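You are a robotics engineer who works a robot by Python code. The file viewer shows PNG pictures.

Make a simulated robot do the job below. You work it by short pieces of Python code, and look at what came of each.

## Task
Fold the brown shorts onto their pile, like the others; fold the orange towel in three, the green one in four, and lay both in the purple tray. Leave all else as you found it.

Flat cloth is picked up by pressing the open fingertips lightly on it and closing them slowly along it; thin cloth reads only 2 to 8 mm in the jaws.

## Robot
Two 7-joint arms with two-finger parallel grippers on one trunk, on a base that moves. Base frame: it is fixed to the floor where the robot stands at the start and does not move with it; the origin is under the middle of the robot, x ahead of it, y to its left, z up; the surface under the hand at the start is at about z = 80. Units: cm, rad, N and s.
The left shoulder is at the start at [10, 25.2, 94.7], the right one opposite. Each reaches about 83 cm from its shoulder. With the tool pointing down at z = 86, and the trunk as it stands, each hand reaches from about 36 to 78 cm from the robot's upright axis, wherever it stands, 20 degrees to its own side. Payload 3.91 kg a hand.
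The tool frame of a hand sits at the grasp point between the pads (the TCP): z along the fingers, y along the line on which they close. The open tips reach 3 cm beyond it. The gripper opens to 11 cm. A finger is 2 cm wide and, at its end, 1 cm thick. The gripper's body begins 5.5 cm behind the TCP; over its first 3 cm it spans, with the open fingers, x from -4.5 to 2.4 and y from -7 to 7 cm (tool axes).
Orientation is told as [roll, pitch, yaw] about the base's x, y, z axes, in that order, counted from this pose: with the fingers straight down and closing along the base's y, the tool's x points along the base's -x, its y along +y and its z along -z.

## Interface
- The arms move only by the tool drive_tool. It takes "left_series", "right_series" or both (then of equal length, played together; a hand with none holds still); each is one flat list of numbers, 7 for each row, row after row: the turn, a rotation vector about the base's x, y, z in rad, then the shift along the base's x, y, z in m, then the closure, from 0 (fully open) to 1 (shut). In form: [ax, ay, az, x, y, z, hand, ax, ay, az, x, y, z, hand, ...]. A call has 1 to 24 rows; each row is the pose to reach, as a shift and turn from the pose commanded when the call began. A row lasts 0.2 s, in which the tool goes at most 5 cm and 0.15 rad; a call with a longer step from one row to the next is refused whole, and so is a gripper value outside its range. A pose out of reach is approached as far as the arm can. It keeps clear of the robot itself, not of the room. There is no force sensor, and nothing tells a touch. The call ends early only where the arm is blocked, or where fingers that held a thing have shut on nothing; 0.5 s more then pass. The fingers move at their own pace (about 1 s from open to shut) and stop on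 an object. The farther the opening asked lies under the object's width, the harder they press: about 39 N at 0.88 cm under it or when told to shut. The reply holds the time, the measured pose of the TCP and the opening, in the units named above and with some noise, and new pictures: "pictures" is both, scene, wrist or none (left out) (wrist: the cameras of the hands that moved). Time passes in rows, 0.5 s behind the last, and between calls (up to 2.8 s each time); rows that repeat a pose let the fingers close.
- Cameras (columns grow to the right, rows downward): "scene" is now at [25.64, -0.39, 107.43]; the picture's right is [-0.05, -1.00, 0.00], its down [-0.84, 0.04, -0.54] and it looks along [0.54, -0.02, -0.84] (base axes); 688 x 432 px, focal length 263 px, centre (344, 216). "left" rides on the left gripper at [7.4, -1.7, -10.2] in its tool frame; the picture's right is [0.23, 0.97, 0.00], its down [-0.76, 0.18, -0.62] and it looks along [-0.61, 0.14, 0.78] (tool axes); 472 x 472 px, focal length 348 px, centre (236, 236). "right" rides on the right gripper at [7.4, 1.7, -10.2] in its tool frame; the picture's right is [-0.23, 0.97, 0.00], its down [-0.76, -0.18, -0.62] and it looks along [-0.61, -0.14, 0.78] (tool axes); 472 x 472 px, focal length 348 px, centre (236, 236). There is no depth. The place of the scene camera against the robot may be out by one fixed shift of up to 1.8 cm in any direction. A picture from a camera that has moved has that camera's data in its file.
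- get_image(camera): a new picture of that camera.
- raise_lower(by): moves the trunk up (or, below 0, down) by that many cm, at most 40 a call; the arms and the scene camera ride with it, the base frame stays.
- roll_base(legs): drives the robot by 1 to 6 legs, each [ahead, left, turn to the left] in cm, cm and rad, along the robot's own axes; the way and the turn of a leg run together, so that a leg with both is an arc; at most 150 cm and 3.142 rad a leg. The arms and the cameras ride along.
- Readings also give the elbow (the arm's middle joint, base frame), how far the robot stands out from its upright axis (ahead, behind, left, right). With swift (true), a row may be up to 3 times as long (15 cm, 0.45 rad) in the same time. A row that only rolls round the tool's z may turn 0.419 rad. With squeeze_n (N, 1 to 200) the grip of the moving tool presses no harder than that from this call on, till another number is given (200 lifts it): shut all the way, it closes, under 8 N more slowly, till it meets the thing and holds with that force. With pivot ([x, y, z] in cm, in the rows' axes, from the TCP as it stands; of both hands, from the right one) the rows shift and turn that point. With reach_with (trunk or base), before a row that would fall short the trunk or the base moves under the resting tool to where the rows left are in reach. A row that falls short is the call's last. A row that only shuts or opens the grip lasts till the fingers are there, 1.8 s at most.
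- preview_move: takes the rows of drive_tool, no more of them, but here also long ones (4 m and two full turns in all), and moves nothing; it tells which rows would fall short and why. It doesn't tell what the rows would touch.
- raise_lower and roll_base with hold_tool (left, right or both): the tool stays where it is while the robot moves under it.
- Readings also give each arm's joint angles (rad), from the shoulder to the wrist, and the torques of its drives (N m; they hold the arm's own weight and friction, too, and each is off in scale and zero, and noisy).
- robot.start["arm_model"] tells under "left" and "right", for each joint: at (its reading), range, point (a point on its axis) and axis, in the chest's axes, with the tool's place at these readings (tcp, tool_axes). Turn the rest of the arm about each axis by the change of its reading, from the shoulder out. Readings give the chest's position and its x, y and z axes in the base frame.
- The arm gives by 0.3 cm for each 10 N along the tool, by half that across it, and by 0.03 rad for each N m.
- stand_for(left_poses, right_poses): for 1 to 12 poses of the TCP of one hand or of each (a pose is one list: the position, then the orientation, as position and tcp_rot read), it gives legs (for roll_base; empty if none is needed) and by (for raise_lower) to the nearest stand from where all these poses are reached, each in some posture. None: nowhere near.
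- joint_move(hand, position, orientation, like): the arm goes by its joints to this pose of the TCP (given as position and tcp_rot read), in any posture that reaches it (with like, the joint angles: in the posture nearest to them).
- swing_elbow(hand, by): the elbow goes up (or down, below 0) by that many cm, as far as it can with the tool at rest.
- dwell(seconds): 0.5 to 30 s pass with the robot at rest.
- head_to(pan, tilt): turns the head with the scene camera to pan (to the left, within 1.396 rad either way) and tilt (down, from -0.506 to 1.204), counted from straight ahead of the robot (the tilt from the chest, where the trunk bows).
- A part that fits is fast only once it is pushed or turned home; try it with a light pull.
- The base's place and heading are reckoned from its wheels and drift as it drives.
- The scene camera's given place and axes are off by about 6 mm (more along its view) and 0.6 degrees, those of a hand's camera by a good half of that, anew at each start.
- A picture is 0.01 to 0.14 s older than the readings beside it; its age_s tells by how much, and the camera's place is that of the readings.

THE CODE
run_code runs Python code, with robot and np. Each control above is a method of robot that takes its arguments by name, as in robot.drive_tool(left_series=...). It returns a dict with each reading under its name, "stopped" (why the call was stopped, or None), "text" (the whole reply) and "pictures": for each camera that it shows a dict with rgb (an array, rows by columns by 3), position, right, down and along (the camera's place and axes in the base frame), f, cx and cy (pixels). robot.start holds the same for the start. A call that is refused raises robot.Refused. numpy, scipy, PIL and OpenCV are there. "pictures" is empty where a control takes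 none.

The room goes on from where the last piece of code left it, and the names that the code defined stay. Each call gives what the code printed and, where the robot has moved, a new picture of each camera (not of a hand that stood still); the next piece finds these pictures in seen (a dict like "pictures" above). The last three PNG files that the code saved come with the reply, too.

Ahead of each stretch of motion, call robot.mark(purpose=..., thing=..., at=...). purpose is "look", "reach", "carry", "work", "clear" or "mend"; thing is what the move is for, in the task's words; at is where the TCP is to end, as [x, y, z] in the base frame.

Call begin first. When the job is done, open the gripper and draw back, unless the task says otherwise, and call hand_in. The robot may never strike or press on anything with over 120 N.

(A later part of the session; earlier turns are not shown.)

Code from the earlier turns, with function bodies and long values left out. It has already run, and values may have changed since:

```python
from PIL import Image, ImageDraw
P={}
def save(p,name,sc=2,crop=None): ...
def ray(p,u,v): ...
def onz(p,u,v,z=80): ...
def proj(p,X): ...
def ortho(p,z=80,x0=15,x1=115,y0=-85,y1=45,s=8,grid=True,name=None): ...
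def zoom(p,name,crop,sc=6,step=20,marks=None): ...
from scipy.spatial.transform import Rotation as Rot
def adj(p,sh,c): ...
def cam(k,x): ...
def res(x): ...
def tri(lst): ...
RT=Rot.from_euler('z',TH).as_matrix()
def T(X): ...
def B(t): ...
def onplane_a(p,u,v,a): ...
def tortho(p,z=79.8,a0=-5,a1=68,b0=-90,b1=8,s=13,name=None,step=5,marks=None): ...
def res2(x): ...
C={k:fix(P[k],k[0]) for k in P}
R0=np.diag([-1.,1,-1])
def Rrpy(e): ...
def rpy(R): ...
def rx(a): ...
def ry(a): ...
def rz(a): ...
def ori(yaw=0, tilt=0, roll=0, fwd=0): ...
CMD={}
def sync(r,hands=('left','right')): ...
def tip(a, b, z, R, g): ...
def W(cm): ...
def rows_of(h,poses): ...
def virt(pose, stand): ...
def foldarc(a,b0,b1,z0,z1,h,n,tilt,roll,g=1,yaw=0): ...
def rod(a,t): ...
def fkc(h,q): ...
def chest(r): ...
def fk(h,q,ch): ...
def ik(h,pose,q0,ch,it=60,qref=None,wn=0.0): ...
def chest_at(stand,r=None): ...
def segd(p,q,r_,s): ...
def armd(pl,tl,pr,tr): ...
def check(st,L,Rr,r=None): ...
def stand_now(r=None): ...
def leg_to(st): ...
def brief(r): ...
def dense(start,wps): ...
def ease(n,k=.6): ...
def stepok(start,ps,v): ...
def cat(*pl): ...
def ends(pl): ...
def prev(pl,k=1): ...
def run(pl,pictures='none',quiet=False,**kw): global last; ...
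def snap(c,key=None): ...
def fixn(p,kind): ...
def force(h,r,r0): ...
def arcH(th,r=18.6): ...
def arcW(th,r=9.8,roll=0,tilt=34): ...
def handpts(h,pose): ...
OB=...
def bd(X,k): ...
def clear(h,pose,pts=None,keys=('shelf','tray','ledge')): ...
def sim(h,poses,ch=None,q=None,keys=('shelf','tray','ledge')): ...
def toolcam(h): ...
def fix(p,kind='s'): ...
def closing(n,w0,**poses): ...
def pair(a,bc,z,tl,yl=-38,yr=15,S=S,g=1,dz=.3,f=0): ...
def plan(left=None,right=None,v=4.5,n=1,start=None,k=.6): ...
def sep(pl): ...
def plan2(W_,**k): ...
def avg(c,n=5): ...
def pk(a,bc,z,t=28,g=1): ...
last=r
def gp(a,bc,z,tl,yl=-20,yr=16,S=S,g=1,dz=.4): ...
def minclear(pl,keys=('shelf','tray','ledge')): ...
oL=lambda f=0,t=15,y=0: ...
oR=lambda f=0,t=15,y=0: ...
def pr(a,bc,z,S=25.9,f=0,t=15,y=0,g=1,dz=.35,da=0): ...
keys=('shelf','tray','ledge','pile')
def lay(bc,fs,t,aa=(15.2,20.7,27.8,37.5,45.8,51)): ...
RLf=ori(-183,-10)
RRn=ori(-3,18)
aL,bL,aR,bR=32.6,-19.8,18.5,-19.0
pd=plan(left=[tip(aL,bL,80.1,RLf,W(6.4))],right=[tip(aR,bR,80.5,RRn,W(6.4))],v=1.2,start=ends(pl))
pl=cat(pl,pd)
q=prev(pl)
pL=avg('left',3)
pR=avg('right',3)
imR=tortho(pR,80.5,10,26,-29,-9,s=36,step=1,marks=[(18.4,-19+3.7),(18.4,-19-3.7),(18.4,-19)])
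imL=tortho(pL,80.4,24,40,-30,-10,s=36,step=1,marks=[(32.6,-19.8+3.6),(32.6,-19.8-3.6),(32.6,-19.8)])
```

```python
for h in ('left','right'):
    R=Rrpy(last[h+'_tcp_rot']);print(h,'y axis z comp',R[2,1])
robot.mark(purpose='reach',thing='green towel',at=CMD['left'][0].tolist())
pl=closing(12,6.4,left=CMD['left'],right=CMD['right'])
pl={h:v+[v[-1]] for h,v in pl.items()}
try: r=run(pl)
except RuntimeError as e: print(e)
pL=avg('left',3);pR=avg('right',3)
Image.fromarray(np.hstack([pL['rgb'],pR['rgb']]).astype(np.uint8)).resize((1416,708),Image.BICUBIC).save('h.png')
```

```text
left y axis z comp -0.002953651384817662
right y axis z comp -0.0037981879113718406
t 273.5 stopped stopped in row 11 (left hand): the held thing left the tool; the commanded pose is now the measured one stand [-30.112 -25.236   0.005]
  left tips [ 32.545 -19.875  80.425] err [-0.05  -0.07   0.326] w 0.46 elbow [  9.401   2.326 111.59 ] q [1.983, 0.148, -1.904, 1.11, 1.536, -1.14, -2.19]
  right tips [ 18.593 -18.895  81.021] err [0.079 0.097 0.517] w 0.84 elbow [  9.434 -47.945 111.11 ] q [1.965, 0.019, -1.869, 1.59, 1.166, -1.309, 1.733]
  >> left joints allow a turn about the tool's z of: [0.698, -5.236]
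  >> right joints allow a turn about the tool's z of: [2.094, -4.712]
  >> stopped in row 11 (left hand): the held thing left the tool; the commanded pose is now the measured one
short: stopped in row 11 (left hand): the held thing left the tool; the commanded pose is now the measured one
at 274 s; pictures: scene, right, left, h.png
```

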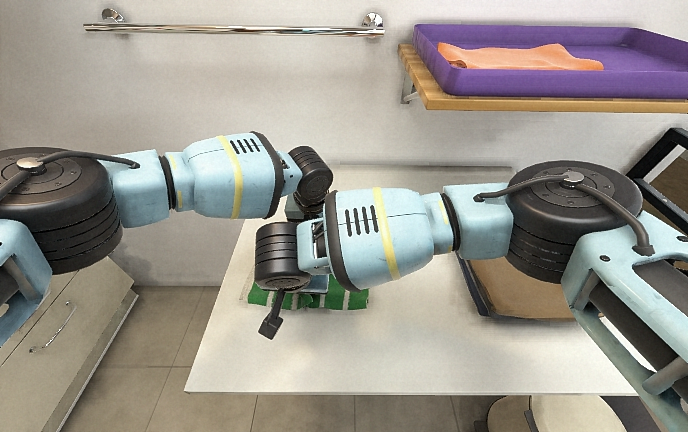

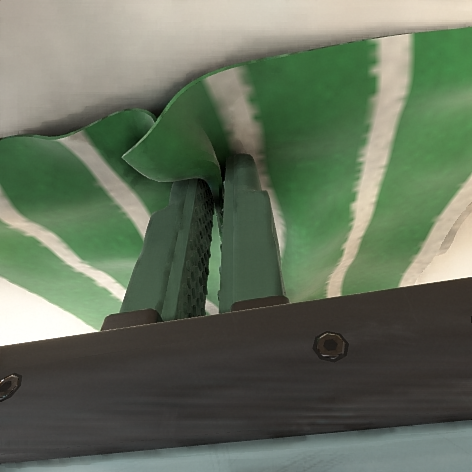

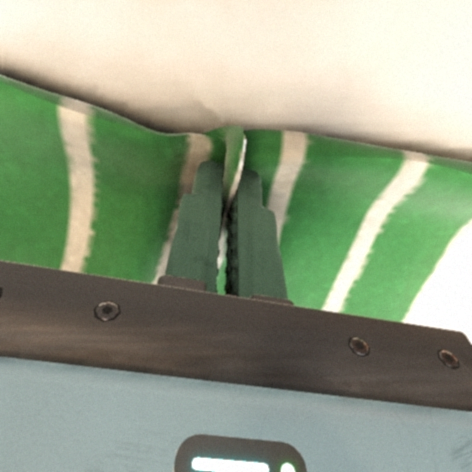

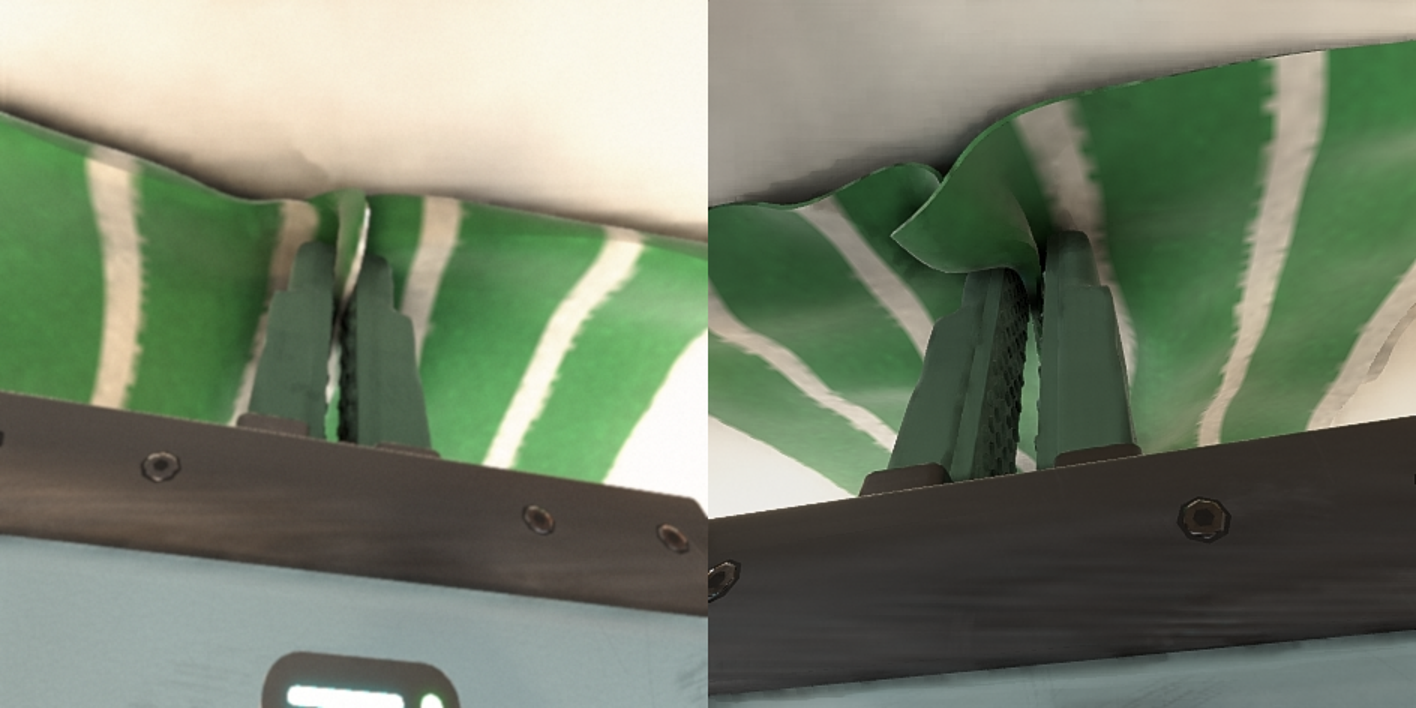

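```python
L_=tip(aL,bL,80.2,RLf,1);R_=tip(aR,bR,80.7,RRn,1)
try: r=run({'left':[L_]*3,'right':[R_]*3})
except RuntimeError as e: print(e)
pL=avg('left',3);pR=avg('right',3);ps=avg('scene',5)
Image.fromarray(np.hstack([pL['rgb'],pR['rgb']]).astype(np.uint8)).resize((1416,708),Image.BICUBIC).save('h.png')
zoom(ps,'z.png',(220,250,400,330),sc=7,step=500)
```

```text
t 274.2 stopped None stand [-30.112 -25.236   0.005]
  left tips [ 32.572 -19.845  80.406] err [-0.029 -0.033  0.206] w 0.32 elbow [  9.312   2.313 111.51 ] q [1.981, 0.148, -1.902, 1.107, 1.534, -1.138, -2.194]
  right tips [ 18.521 -18.928  80.921] err [0.006 0.057 0.217] w 0.84 elbow [  9.346 -48.082 110.99 ] q [1.962, 0.023, -1.868, 1.593, 1.162, -1.307, 1.735]
  >> left joints allow a turn about the tool's z of: [0.698, -5.236]
  >> right joints allow a turn about the tool's z of: [2.094, -4.712]
at 274 s; pictures: scene, h.png, z.png
```

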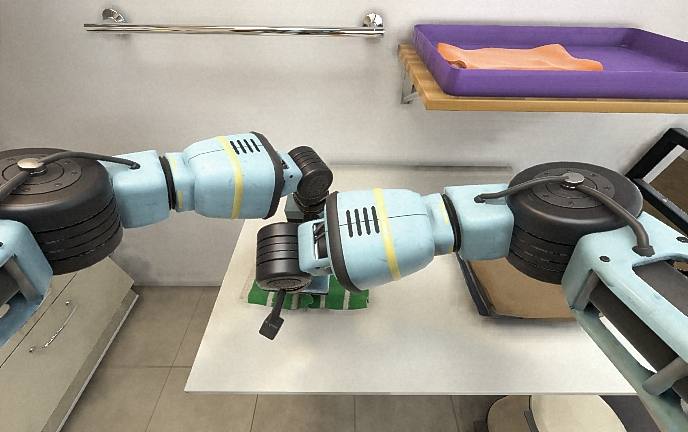

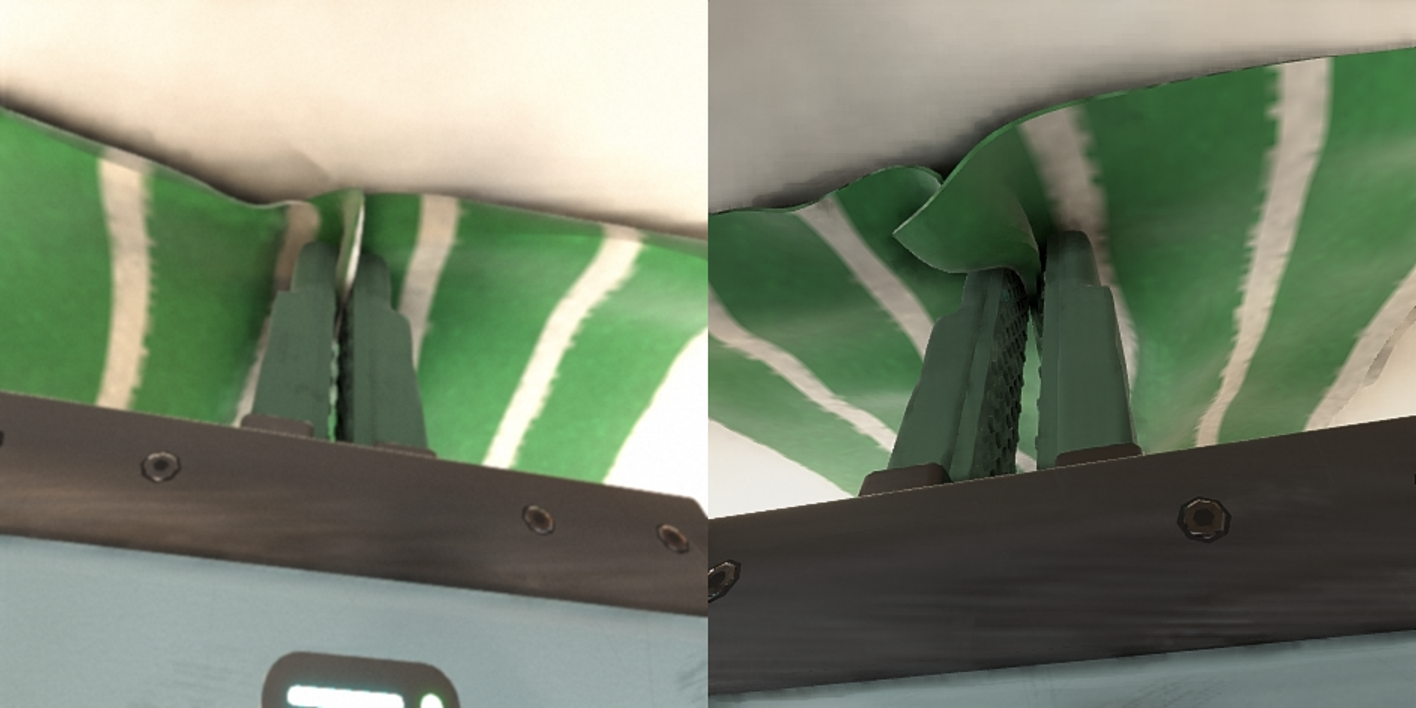

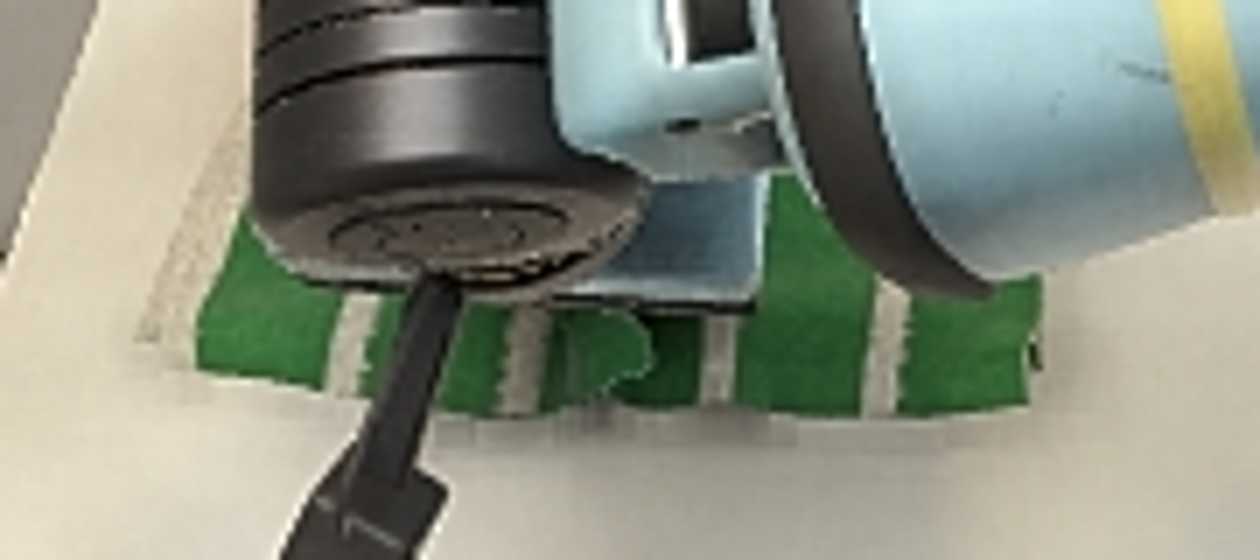

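```python
pl=plan(left=[tip(aL,bL,84.4,RLf,1)],right=[tip(aR,bR,84.9,RRn,1)],v=1.0)
robot.mark(purpose='work',thing='green towel',at=pl['left'][-1][0].tolist())
try: r=run(pl)
except RuntimeError as e: print(e)
pL=avg('left',3);pR=avg('right',3);ps=avg('scene',5)
Image.fromarray(np.hstack([pL['rgb'],pR['rgb']]).astype(np.uint8)).resize((1416,708),Image.BICUBIC).save('h.png')
zoom(ps,'z.png',(220,250,400,330),sc=7,step=500)
```

```text
t 275.9 stopped None stand [-30.112 -25.236   0.005]
  left tips [ 32.566 -19.798  84.295] err [-0.029  0.008 -0.104] w 0.32 elbow [  9.394   3.172 113.59 ] q [2.039, 0.176, -1.862, 1.159, 1.553, -1.204, -2.185]
  right tips [ 18.437 -19.034  84.746] err [-0.06  -0.044 -0.153] w 0.81 elbow [  9.507 -48.649 112.91 ] q [2.016, 0.042, -1.806, 1.635, 1.222, -1.368, 1.717]
  >> left joints allow a turn about the tool's z of: [0.698, -5.061]
  >> right joints allow a turn about the tool's z of: [1.92, -4.712]
at 276 s; pictures: scene, right, left, h.png, z.png
```

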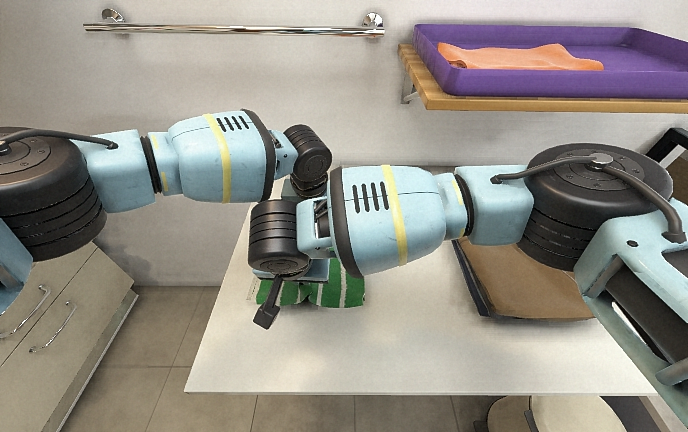

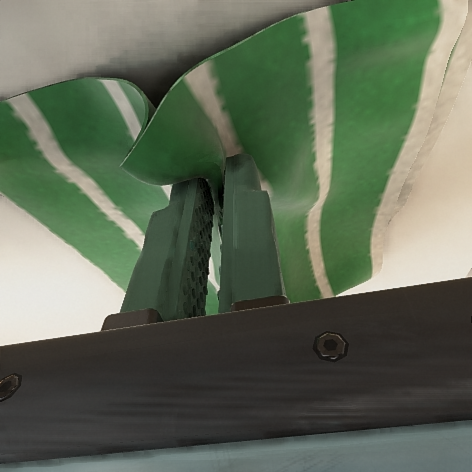

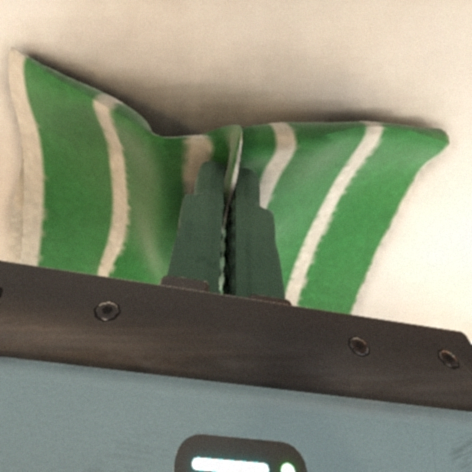

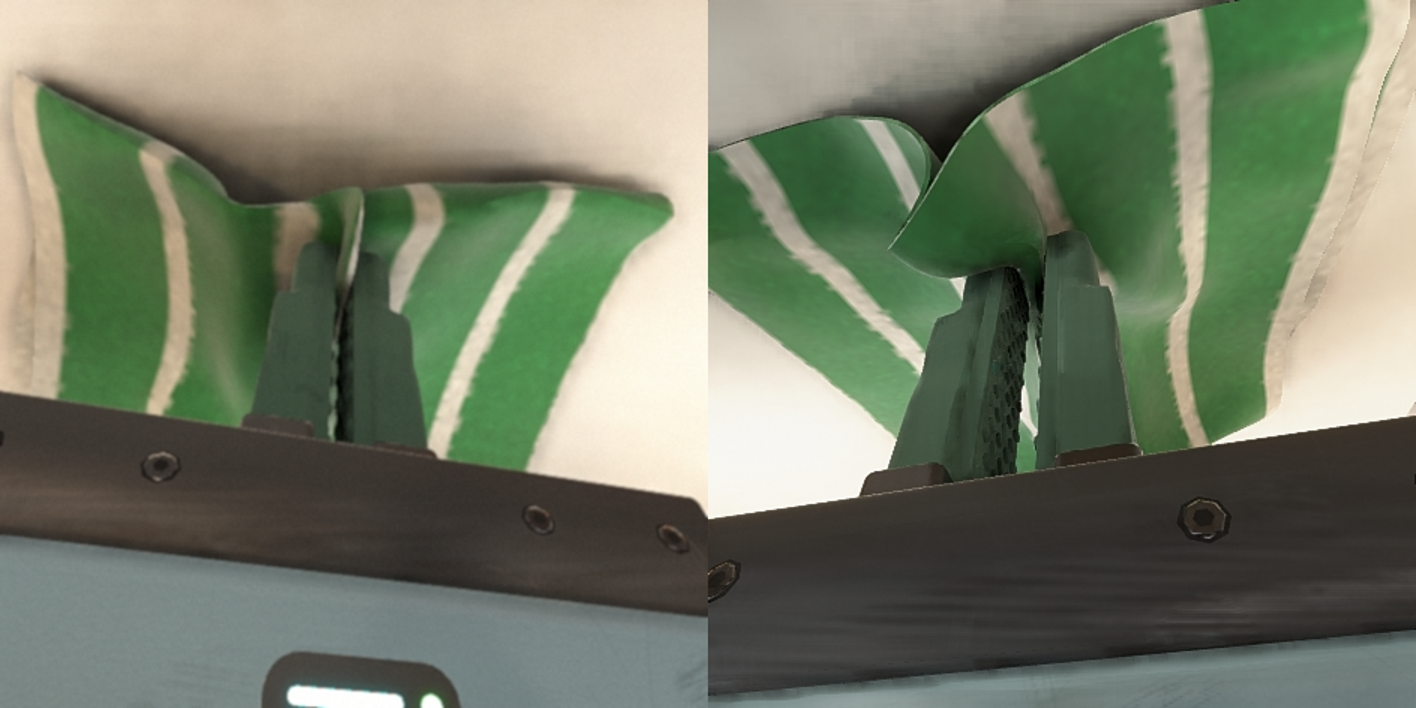

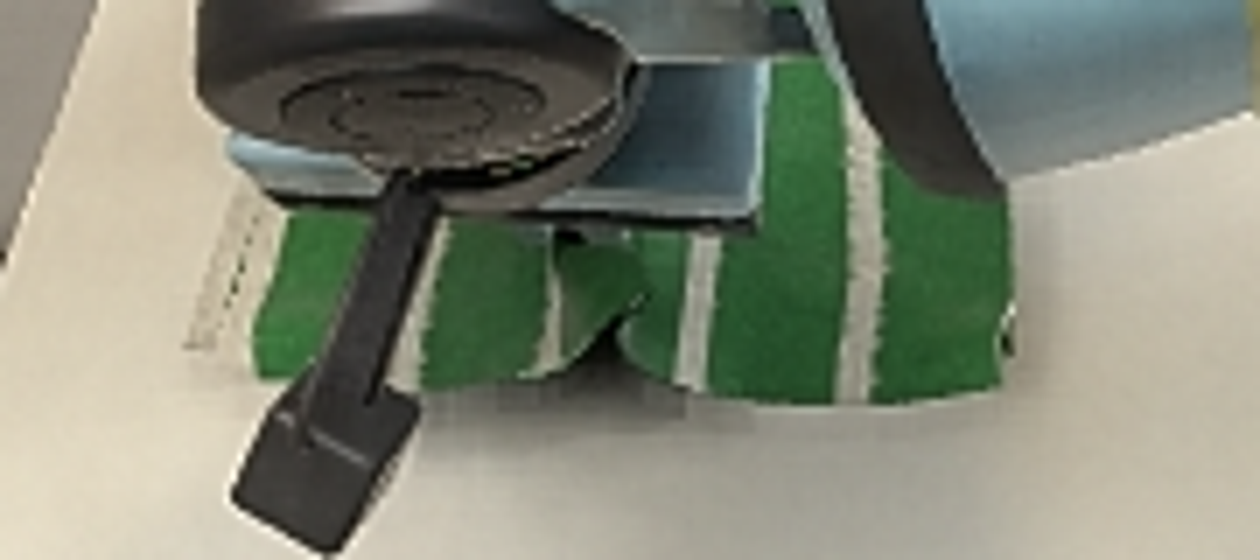

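```python
print(robot.start.get('stands out'))
def tp(a,bc,z,f,tl=-4,tr=14,S=14.1,g=1,dz=.45):
    return tip(a,bc+S/2,z,ori(-90,tl,0,f),g),tip(a,bc-S/2,z+dz,ori(90,tr,0,f),g)
def rpy(R): return Rot.from_matrix(R@R0.T).as_euler('xyz').tolist()
print(rpy(CMD['left'][1]),last['left_tcp_rot'])
PP=[tp(51,-78.3,130,62),tp(45,-78.3,123,48),tp(38.5,-78.3,116.6,32)]
o=robot.stand_for(left_poses=[p[0][0].tolist()+rpy(p[0][1]) for p in PP],right_poses=[p[1][0].tolist()+rpy(p[1][1]) for p in PP]);print(o['text'])
```

```text
[54.0, 32.0, 32.0, 58.0]
[0.0, 0.17453292519943298, 2.829281072986586] [0.002, 0.173, 2.829]
legs: None
by: None
at 276 s; pictures: scene
```

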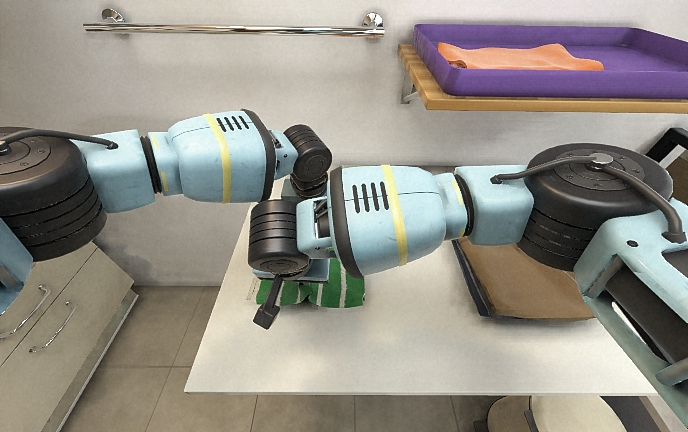

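```python
print(OB)
def test(stand,PP,dz=0,verbose=True):
    c,Rc=chest_at(stand);ch=(c+[0,0,dz],Rc);out=[]
    for i,h in enumerate(('left','right')):
        q=np.array([2.2,.3,-1.7,1.2,1.2,-1.2,-.3]);row=[]
        for p in PP:
            q,e,pts=ik(h,p[i],q,ch,200);cl,zl=clear(h,p[i],pts,('shelf','tray','ledge'))
            row.append('e%.1f d%.0f cl%.1f'%(e,np.linalg.norm(pts[5]-pts[1]),min(cl.values())))
        out.append(row)
    print(stand,dz,'L',out[0],'R',out[1])
for st in [(-28.8,-53.5,0),(-28.8,-58,0),(-28.8,-53.5,-.25),(-28.8,-58,-.25),(-32,-68,0)]:
    for dz in (0,8): test(st,PP,dz)
```

```text
{'shelf': ([30.5, -93.5, 112.6], [64, -38.8, 114.5]), 'tray': ([32.3, -91.2, 114.5], [61, -40.5, 118.5]), 'ledge': ([-70, -145, 93], [2.5, -107.5, 98]), 'wall': ([63, -125, 0], [70, 80, 200]), 'rail': ([55, -36, 116], [64, 30, 121]), 'pile': ([10.5, -77, 80], [33.3, -52.3, 86.2])}
(-28.8, -53.5, 0) 0 L ['e9.4 d64 cl9.2', 'e6.8 d63 cl3.0', 'e5.7 d63 cl0.0'] R ['e0.0 d62 cl9.4', 'e0.0 d58 cl3.3', 'e0.0 d55 cl0.0']
(-28.8, -53.5, 0) 8 L ['e8.0 d64 cl9.2', 'e5.7 d63 cl3.0', 'e5.0 d63 cl0.0'] R ['e0.0 d59 cl9.4', 'e0.0 d55 cl3.3', 'e0.0 d53 cl0.0']
(-28.8, -58, 0) 0 L ['e17.2 d64 cl9.2', 'e16.9 d64 cl3.0', 'e3.0 d63 cl0.0'] R ['e0.0 d61 cl9.4', 'e0.0 d57 cl3.3', 'e0.0 d55 cl0.0']
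(-28.8, -58, 0) 8 L ['e5.1 d64 cl9.2', 'e3.1 d63 cl3.0', 'e1.5 d63 cl0.0'] R ['e0.0 d58 cl9.4', 'e0.0 d55 cl3.3', 'e0.0 d52 cl0.0']
(-28.8, -53.5, -0.25) 0 L ['e5.4 d64 cl9.2', 'e5.0 d64 cl3.0', 'e4.1 d64 cl0.0'] R ['e3.9 d64 cl9.4', 'e0.3 d64 cl3.3', 'e2.2 d64 cl0.0']
(-28.8, -53.5, -0.25) 8 L ['e4.6 d64 cl9.2', 'e4.0 d64 cl3.0', 'e5.2 d64 cl0.0'] R ['e0.7 d64 cl9.4', 'e2.2 d64 cl3.3', 'e3.9 d64 cl0.0']
(-28.8, -58, -0.25) 0 L ['e2.2 d64 cl9.2', 'e0.7 d64 cl3.0', 'e2.6 d64 cl0.0'] R ['e3.3 d64 cl9.4', 'e0.0 d63 cl3.3', 'e0.0 d60 cl0.0']
(-28.8, -58, -0.25) 8 L ['e0.0 d64 cl9.2', 'e0.0 d61 cl3.0', 'e0.0 d59 cl0.0'] R ['e0.0 d64 cl9.4', 'e0.0 d61 cl3.3', 'e0.0 d58 cl0.0']
(-32, -68, 0) 0 L ['e6.8 d64 cl9.2', 'e5.4 d64 cl3.0', 'e3.9 d64 cl0.0'] R ['e0.0 d64 cl9.4', 'e0.0 d60 cl3.3', 'e0.0 d57 cl0.0']
(-32, -68, 0) 8 L ['e5.9 d64 cl9.2', 'e4.0 d64 cl3.0', 'e5.0 d64 cl0.0'] R ['e0.0 d61 cl9.4', 'e0.0 d57 cl3.3', 'e0.0 d55 cl0.0']
at 276 s; pictures: none, as the robot has not moved
```

```python
def PPf(tl,tr,bc=-78.3): return [tp(53,bc,127.7,72,tl,tr),tp(46,bc,122,54,tl,tr),tp(39,bc,116.5,33,tl,tr)]
for tl,tr in [(10,8),(18,5)]:
    print(tl,tr)
    for st in [(-28.5,-54,0),(-28.5,-54,-.1),(-28,-57,-.1),(-28,-57,-.17),(-27,-56,-.14)]:
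        test(st,PPf(tl,tr),0)
print(T(chest(last)[0]),T(chest(robot.start)[0]))
ps=avg('scene',3);zoom(ps,'z.png',(440,340,688,432),sc=5,step=20)
```

```text
10 8
(-28.5, -54, 0) 0 L ['e15.1 d64 cl5.0', 'e3.0 d64 cl1.8', 'e2.0 d63 cl0.0'] R ['e0.0 d59 cl5.5', 'e0.0 d56 cl2.3', 'e0.0 d55 cl0.0']
(-28.5, -54, -0.1) 0 L ['e8.8 d64 cl5.0', 'e0.5 d64 cl1.8', 'e0.0 d64 cl0.0'] R ['e0.0 d61 cl5.5', 'e0.0 d58 cl2.3', 'e0.0 d57 cl0.0']
(-28, -57, -0.1) 0 L ['e4.5 d64 cl5.0', 'e0.0 d63 cl1.8', 'e0.0 d62 cl0.0'] R ['e0.0 d61 cl5.5', 'e0.0 d57 cl2.3', 'e0.0 d56 cl0.0']
(-28, -57, -0.17) 0 L ['e0.0 d64 cl5.0', 'e0.0 d61 cl1.8', 'e0.0 d60 cl0.0'] R ['e0.0 d62 cl5.5', 'e0.0 d59 cl2.3', 'e0.0 d58 cl0.0']
(-27, -56, -0.14) 0 L ['e0.1 d64 cl5.0', 'e0.0 d61 cl1.8', 'e0.0 d61 cl0.0'] R ['e0.0 d61 cl5.5', 'e0.0 d57 cl2.3', 'e0.0 d56 cl0.0']
18 5
(-28.5, -54, 0) 0 L ['e11.2 d64 cl4.8', 'e1.5 d64 cl1.7', 'e0.5 d64 cl0.0'] R ['e0.0 d59 cl5.5', 'e0.0 d55 cl2.3', 'e0.0 d54 cl0.0']
(-28.5, -54, -0.1) 0 L ['e4.9 d64 cl4.8', 'e0.0 d63 cl1.7', 'e0.0 d62 cl0.0'] R ['e0.0 d61 cl5.5', 'e0.0 d58 cl2.3', 'e0.0 d57 cl0.0']
(-28, -57, -0.1) 0 L ['e0.2 d64 cl4.8', 'e0.0 d61 cl1.7', 'e0.0 d60 cl0.0'] R ['e0.0 d60 cl5.5', 'e0.0 d57 cl2.3', 'e0.0 d56 cl0.0']
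(-28, -57, -0.17) 0 L ['e0.0 d63 cl4.8', 'e0.0 d60 cl1.7', 'e0.0 d58 cl0.0'] R ['e0.0 d62 cl5.5', 'e0.0 d59 cl2.3', 'e0.0 d57 cl0.0']
(-27, -56, -0.14) 0 L ['e0.0 d63 cl4.8', 'e0.0 d60 cl1.7', 'e0.0 d59 cl0.0'] R ['e0.0 d61 cl5.5', 'e0.0 d57 cl2.3', 'e0.0 d56 cl0.0']
[-25.657 -25.024 115.02 ] [-22.699 -37.234  95.99 ]
at 276 s; pictures: z.png
```

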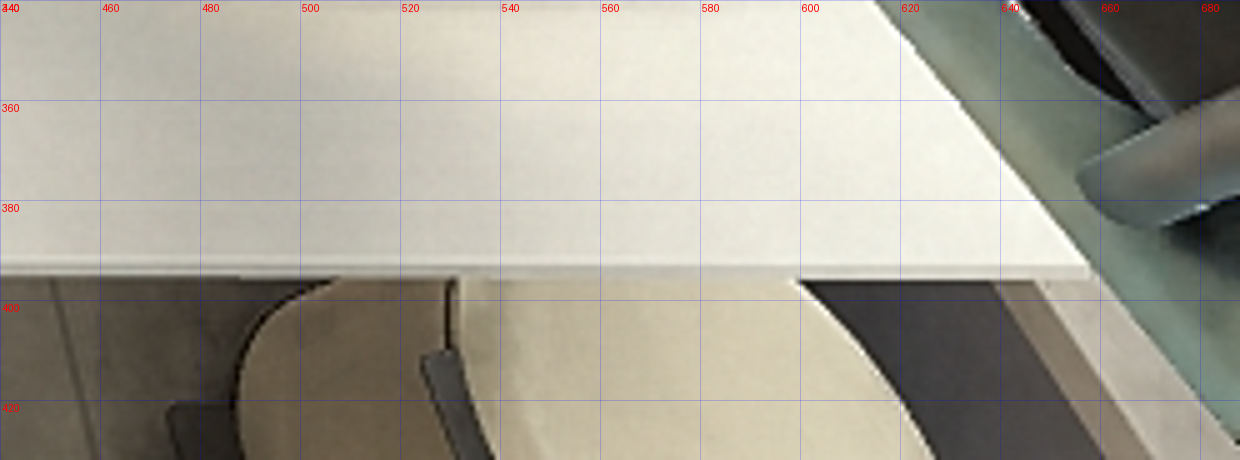

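```python
print([ (k,T(v['position']).round(0).tolist(),np.round(v['along'],2).tolist()) for k,v in P.items() if np.asarray(v['rgb']).shape[1]==688])
for uv,z in [((474,421),3),((487,420),1),((505,396),1)]: print(uv,T(onz(ps,*uv,z)))
```

```text
[('s0', [-6.0, -33.0, 107.0], [0.54, -0.02, -0.84]), ('s1', [-5.0, -41.0, 111.0], [0.53, -0.6, -0.61]), ('s2', [-3.0, -35.0, 118.0], [0.96, -0.3, 0.0]), ('s3', [-9.0, -25.0, 114.0], [0.62, 0.7, -0.34]), ('s4', [-10.0, -37.0, 130.0], [0.69, -0.25, -0.68]), ('s5', [-15.0, -44.0, 128.0], [0.21, -0.54, -0.81]), ('s6', [-15.0, -20.0, 127.0], [0.43, -0.16, -0.89]), ('s7', [-15.0, -20.0, 127.0], [0.43, -0.16, -0.89]), ('s9', [-17.0, -56.0, 134.0], [0.24, -0.87, -0.43]), ('s10', [-17.0, -51.0, 129.0], [0.58, -0.32, -0.75]), ('s12', [-7.0, -54.0, 132.0], [0.8, -0.22, -0.56])]
(474, 421) [  4.512 -77.825   3.   ]
(487, 420) [  5.046 -83.886   1.   ]
(505, 396) [ 12.964 -94.398   1.   ]
at 276 s; pictures: none, as the robot has not moved
```

```python
ims=[Image.fromarray(np.asarray(P[k]['rgb']).astype(np.uint8)) for k in ('s5','s6','s9','s10')]
im=Image.new('RGB',(1376,864))
for i,x in enumerate(ims): im.paste(x,((i%2)*688,(i//2)*432))
im.save('s.png')
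a=tortho(C['s5'] if 's5' in C else P['s5'],1,-70,30,-130,-20,s=6,step=10);b=tortho(C['s5'] if 's5' in C else P['s5'],28,-70,30,-130,-20,s=6,step=10)
Image.fromarray(np.hstack([np.array(a),np.array(b)])).save('o.png')
```

```text
at 276 s; pictures: s.png, o.png
```

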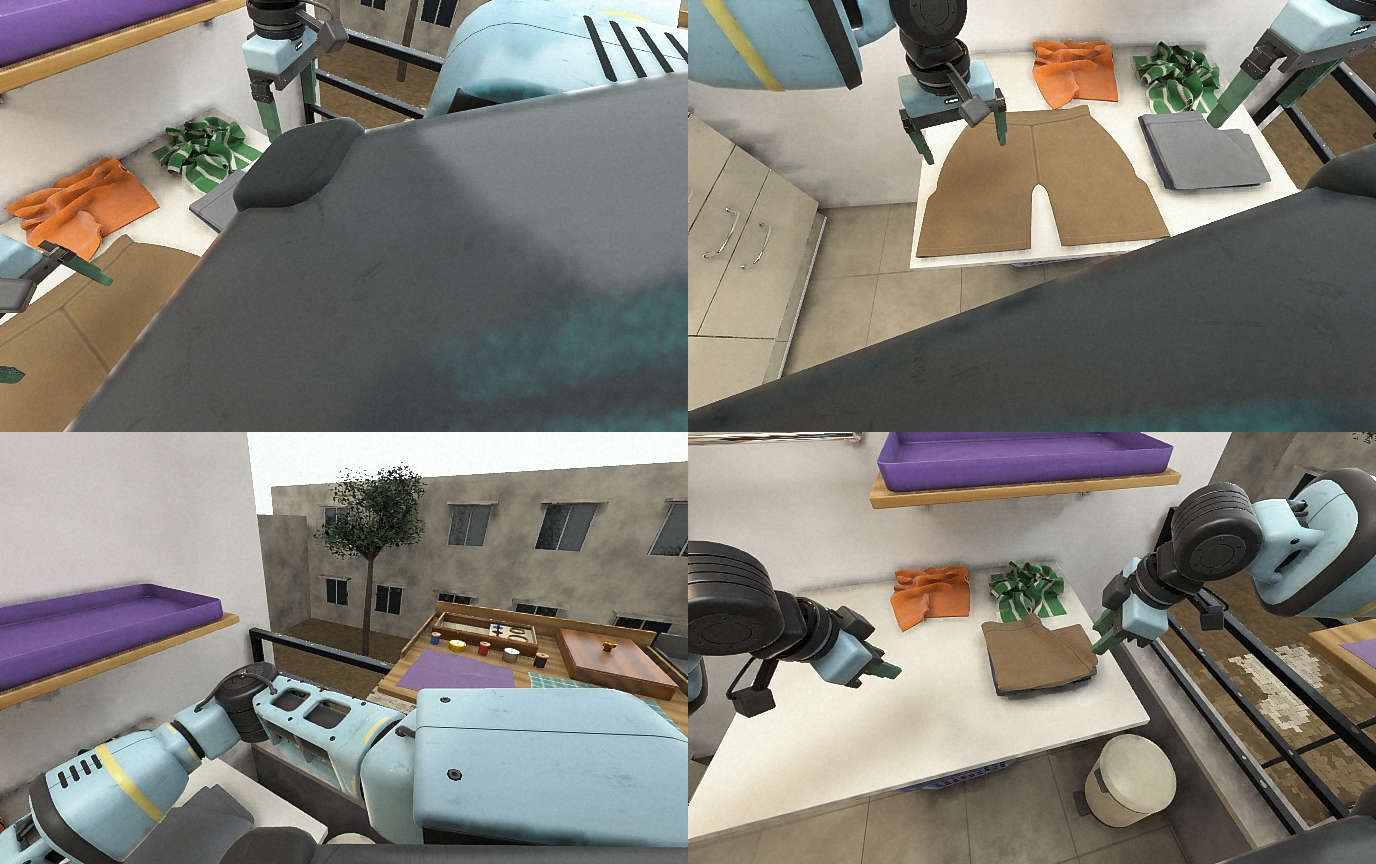

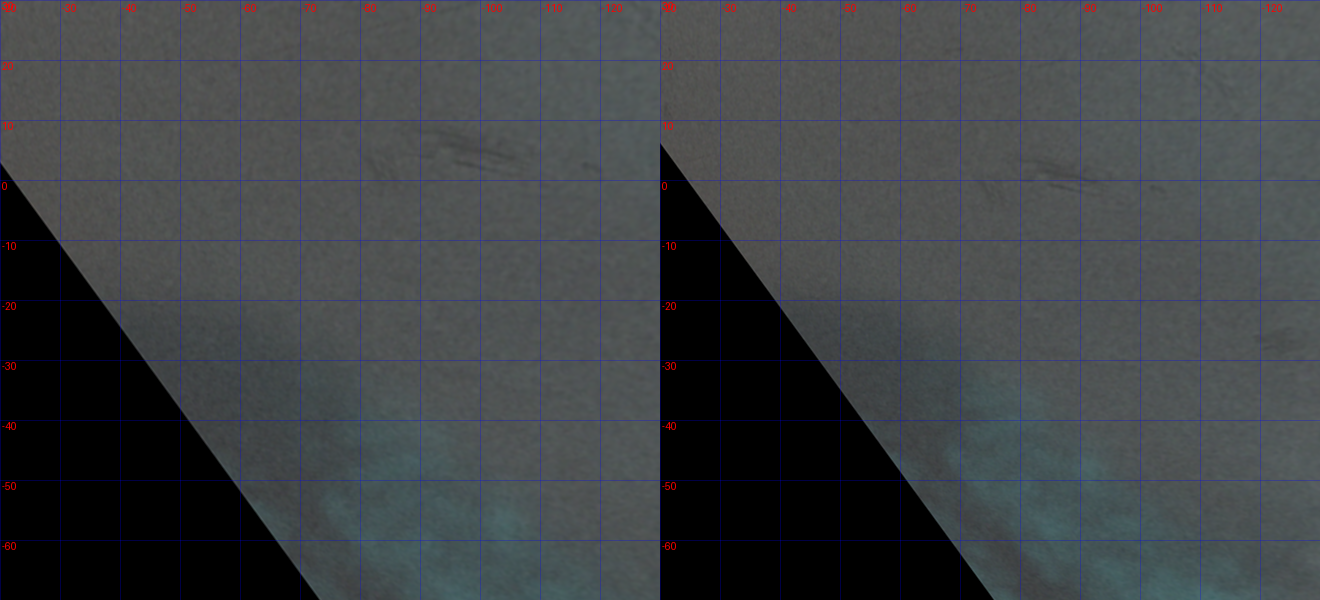

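```python
p=C['s10'] if 's10' in C else P['s10']
a=tortho(p,1,-40,40,-130,-30,s=6.5,step=10);b=tortho(p,28,-40,40,-130,-30,s=6.5,step=10)
Image.fromarray(np.hstack([np.array(a),np.array(b)])).save('o.png')
```

```text
at 276 s; pictures: o.png
```

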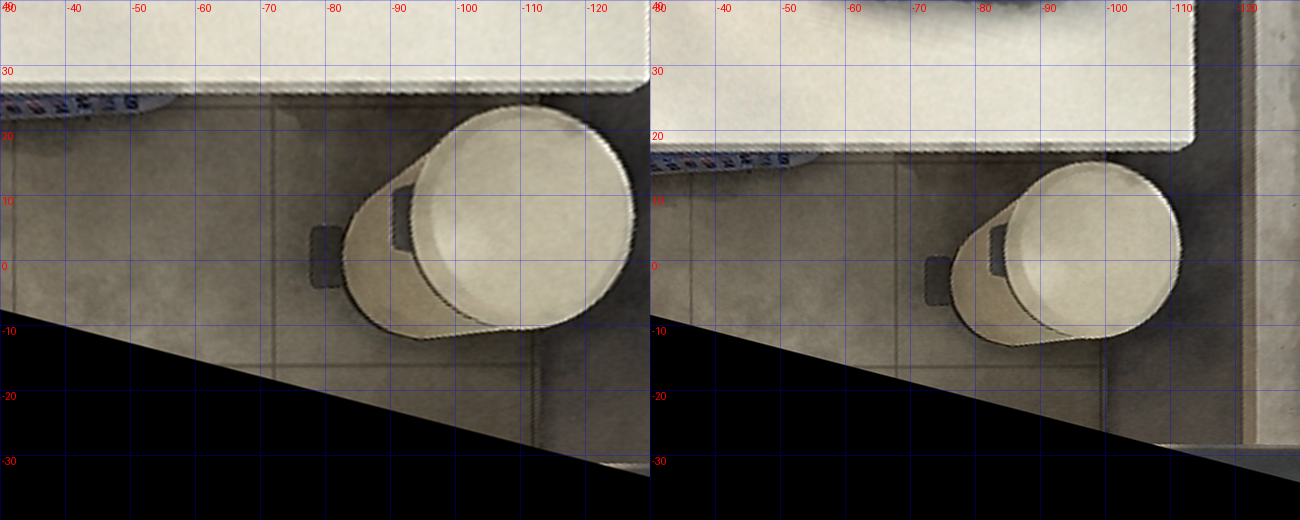

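```python
def pq(th,a,b,z,f=0,tl=-10,tr=18,S=14.1,g=1,dz=.45):
    u=np.array([np.cos(np.radians(th)),np.sin(np.radians(th))]);Q=RT@rz(th-90)@RT.T
    return tip(a+u[0]*S/2,b+u[1]*S/2,z,Q@ori(-90,tl,0,f),g),tip(a-u[0]*S/2,b-u[1]*S/2,z+dz,Q@ori(90,tr,0,f),g)
x=pq(-3.2,25.55,-19.4,84.4)
for i,h in enumerate(('left','right')): print(x[i][0]-CMD[h][0],Rot.from_matrix(x[i][1]@CMD[h][1].T).magnitude())
for tl,tr in [(4,10),(8,10)]:
    print(tl,tr)
    for st in [(-27,-59.5,-.2),(-27,-59,-.16),(-26.5,-58,-.18)]:
        test(st,PPf(tl,tr),0)
```

```text
[-0.008  0.011  0.   ] 0.0034906585039886882
[ 0.01  -0.006 -0.05 ] 0.003490658503988913
4 10
(-27, -59.5, -0.2) 0 L ['e0.0 d62 cl5.1', 'e0.0 d59 cl1.8', 'e0.0 d58 cl0.0'] R ['e0.0 d62 cl5.5', 'e0.0 d58 cl2.2', 'e0.0 d57 cl0.0']
(-27, -59, -0.16) 0 L ['e0.0 d63 cl5.1', 'e0.0 d60 cl1.8', 'e0.0 d60 cl0.0'] R ['e0.0 d61 cl5.5', 'e0.0 d58 cl2.2', 'e0.0 d56 cl0.0']
(-26.5, -58, -0.18) 0 L ['e0.0 d63 cl5.1', 'e0.0 d60 cl1.8', 'e0.0 d59 cl0.0'] R ['e0.0 d61 cl5.5', 'e0.0 d58 cl2.2', 'e0.0 d56 cl0.0']
8 10
(-27, -59.5, -0.2) 0 L ['e0.0 d61 cl5.0', 'e0.0 d58 cl1.8', 'e0.0 d58 cl0.0'] R ['e0.0 d62 cl5.5', 'e0.0 d58 cl2.2', 'e0.0 d57 cl0.0']
(-27, -59, -0.16) 0 L ['e0.0 d63 cl5.0', 'e0.0 d60 cl1.8', 'e0.0 d59 cl0.0'] R ['e0.0 d61 cl5.5', 'e0.0 d58 cl2.2', 'e0.0 d56 cl0.0']
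(-26.5, -58, -0.18) 0 L ['e0.0 d62 cl5.0', 'e0.0 d59 cl1.8', 'e0.0 d58 cl0.0'] R ['e0.0 d61 cl5.5', 'e0.0 d58 cl2.2', 'e0.0 d56 cl0.0']
at 276 s; pictures: none, as the robot has not moved
```

```python
ST=(-27.3,-59.5,-.2);TL,TR,S2=5,11,14.0
E=[virt(p,ST) for p in pq(90,23,-78.3,132,30,TL,TR,S2)]
cE=T((E[0][0]+3*E[0][1][:,2]+E[1][0]+3*E[1][1][:,2])/2);print(cE)
W1=[pq(-3,25.5,-19.4,90),pq(5,25,-19.6,95,0,-10,18),pq(40,23,-23,103,2,-5,16),pq(75,21,-28,114,10,1,13),pq(95,21,-32,125,22,4,11.5,S2),tuple(E)]
p1=plan2(W1,v=4)
q=prev(p1);minclear(p1,keys);print(sep(p1))
W3=[pq(90,38,-78.3,132.5,52,TL,TR,S2),pq(90,50,-78.3,131.5,68,TL,TR,S2),pq(90,53,-78.3,128.5,70,TL,TR,S2),pq(90,46,-78.3,122,53,TL,TR,S2),pq(90,39,-78.3,116.5,33,TL,TR,S2)]
V={'left':[E[0]]+[virt(w[0],ST) for w in W3],'right':[E[1]]+[virt(w[1],ST) for w in W3]}
q=prev({h:p1[h][3::4]+V[h] for h in V})
```

```text
[ 22.962 -33.406 132.225]
preview 20 rows: every row is in reach
clearance {'left': 11.9, 'right': 9.0}
[14.1, 14.1, 14.1, 14.1, 14.0, 14.0, 14.0, 14.1, 14.1, 14.0, 13.8, 13.8, 14.0, 14.2, 14.1, 14.0, 14.0, 14.1, 14.0, 14.0]
preview 11 rows: every row is in reach
at 276 s; pictures: scene
```

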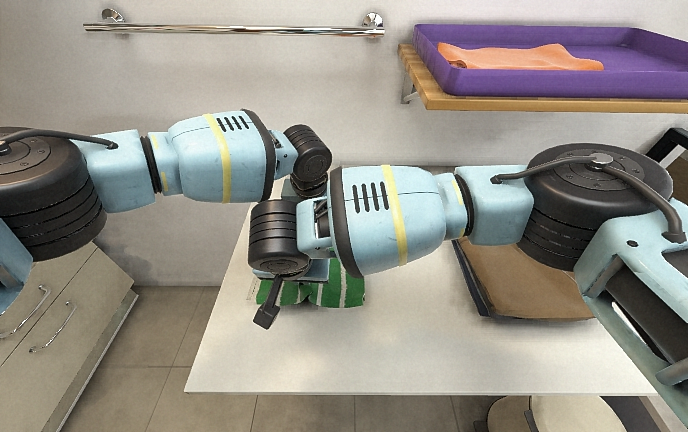

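```python
p1=plan2(W1,v=3.4)
robot.mark(purpose='carry',thing='green towel',at=p1['left'][-1][0].tolist())
r=run(p1)
ps=avg('scene',3)
Image.fromarray(ps['rgb'].astype(np.uint8)).resize((1376,864),Image.BICUBIC).save('s.png')
```

```text
t 281.3 stopped None stand [-30.112 -25.236   0.005]
  left tips [ 21.547 -26.517 131.95 ] err [ 0.013  0.039 -0.048] w 0.32 elbow [  0.752  -1.299 136.71 ] q [2.759, 0.044, -1.414, 1.138, 1.681, -1.817, -0.272]
  right tips [ 24.336 -40.235 132.307] err [-0.057  0.044 -0.14 ] w 0.32 elbow [  1.059 -65.166 130.6  ] q [2.583, 0.55, -1.213, 1.368, 1.744, -1.756, -0.871]
  >> left joints allow a turn about the tool's z of: [2.618, -0.873]
  >> right joints allow a turn about the tool's z of: [4.014, -2.094]
at 282 s; pictures: scene, right, left, s.png
```

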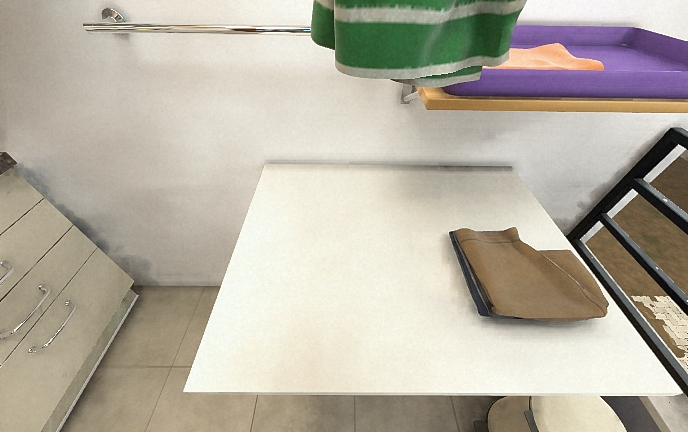

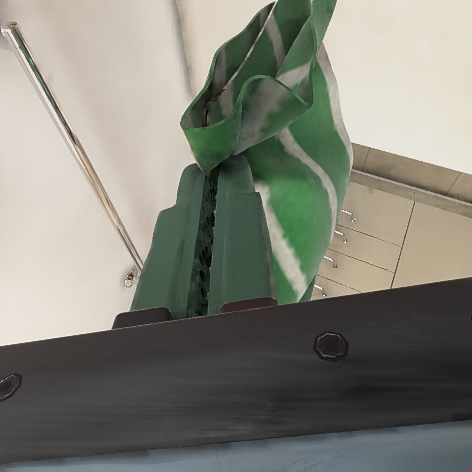

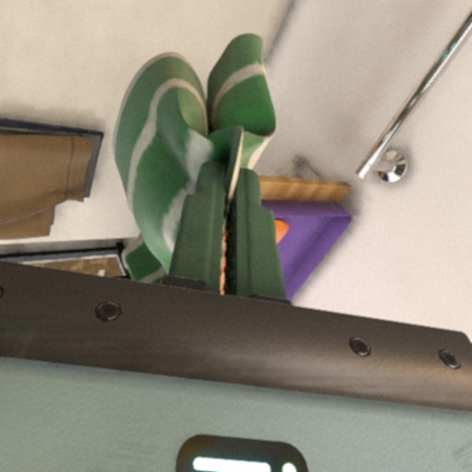

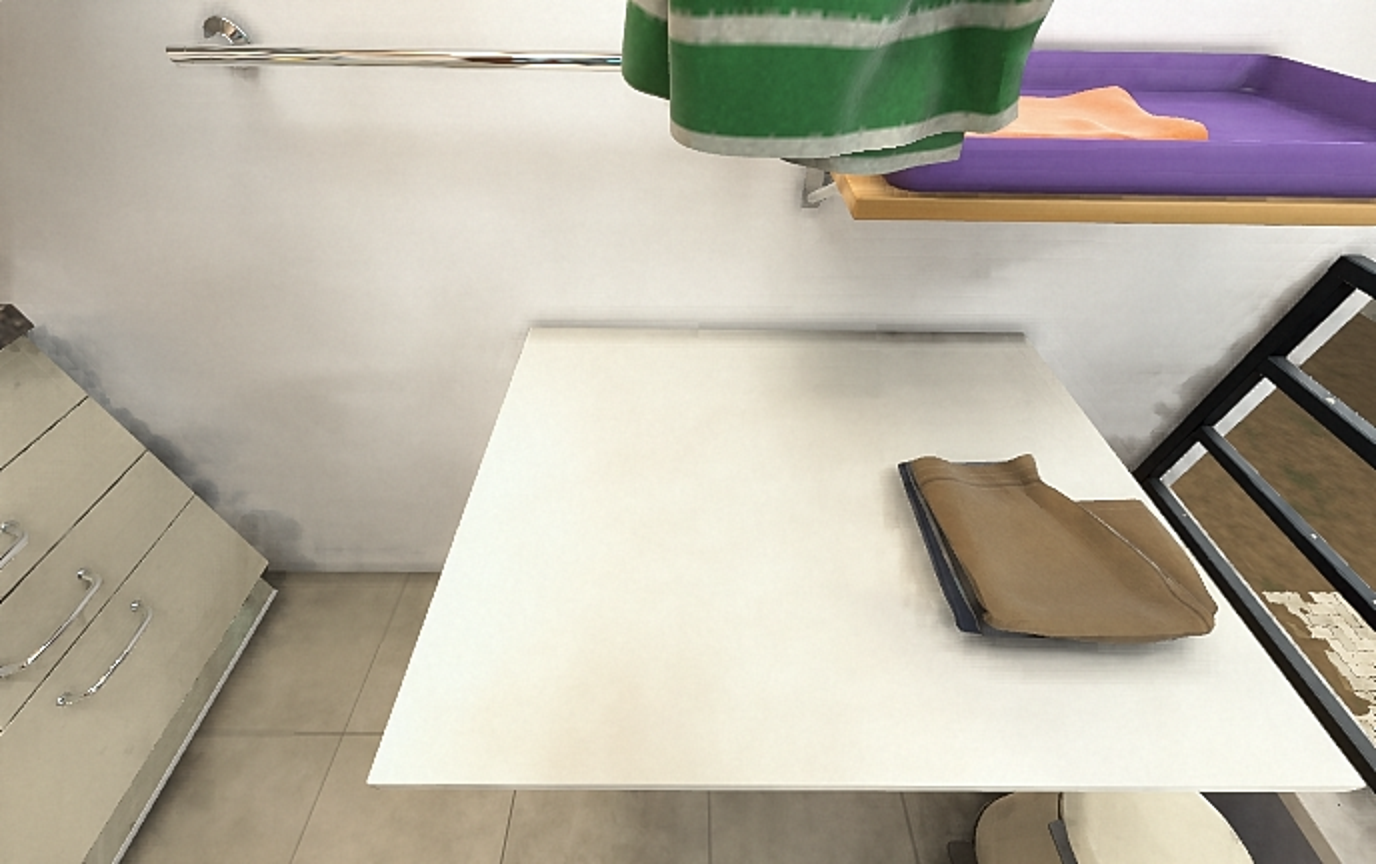

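```python
robot.mark(purpose='look',thing='green towel',at=CMD['left'][0].tolist())
r=robot.head_to(pan=-0.12,tilt=0.36);last=r
ps=avg('scene',4);pL=avg('left',3);pR=avg('right',3)
Image.fromarray(ps['rgb'].astype(np.uint8)).resize((1376,864),Image.BICUBIC).save('s.png')
zoom(pR,'h.png',(150,0,390,240),sc=4,step=500)
```

```text
at 283 s; pictures: scene, s.png, h.png
```

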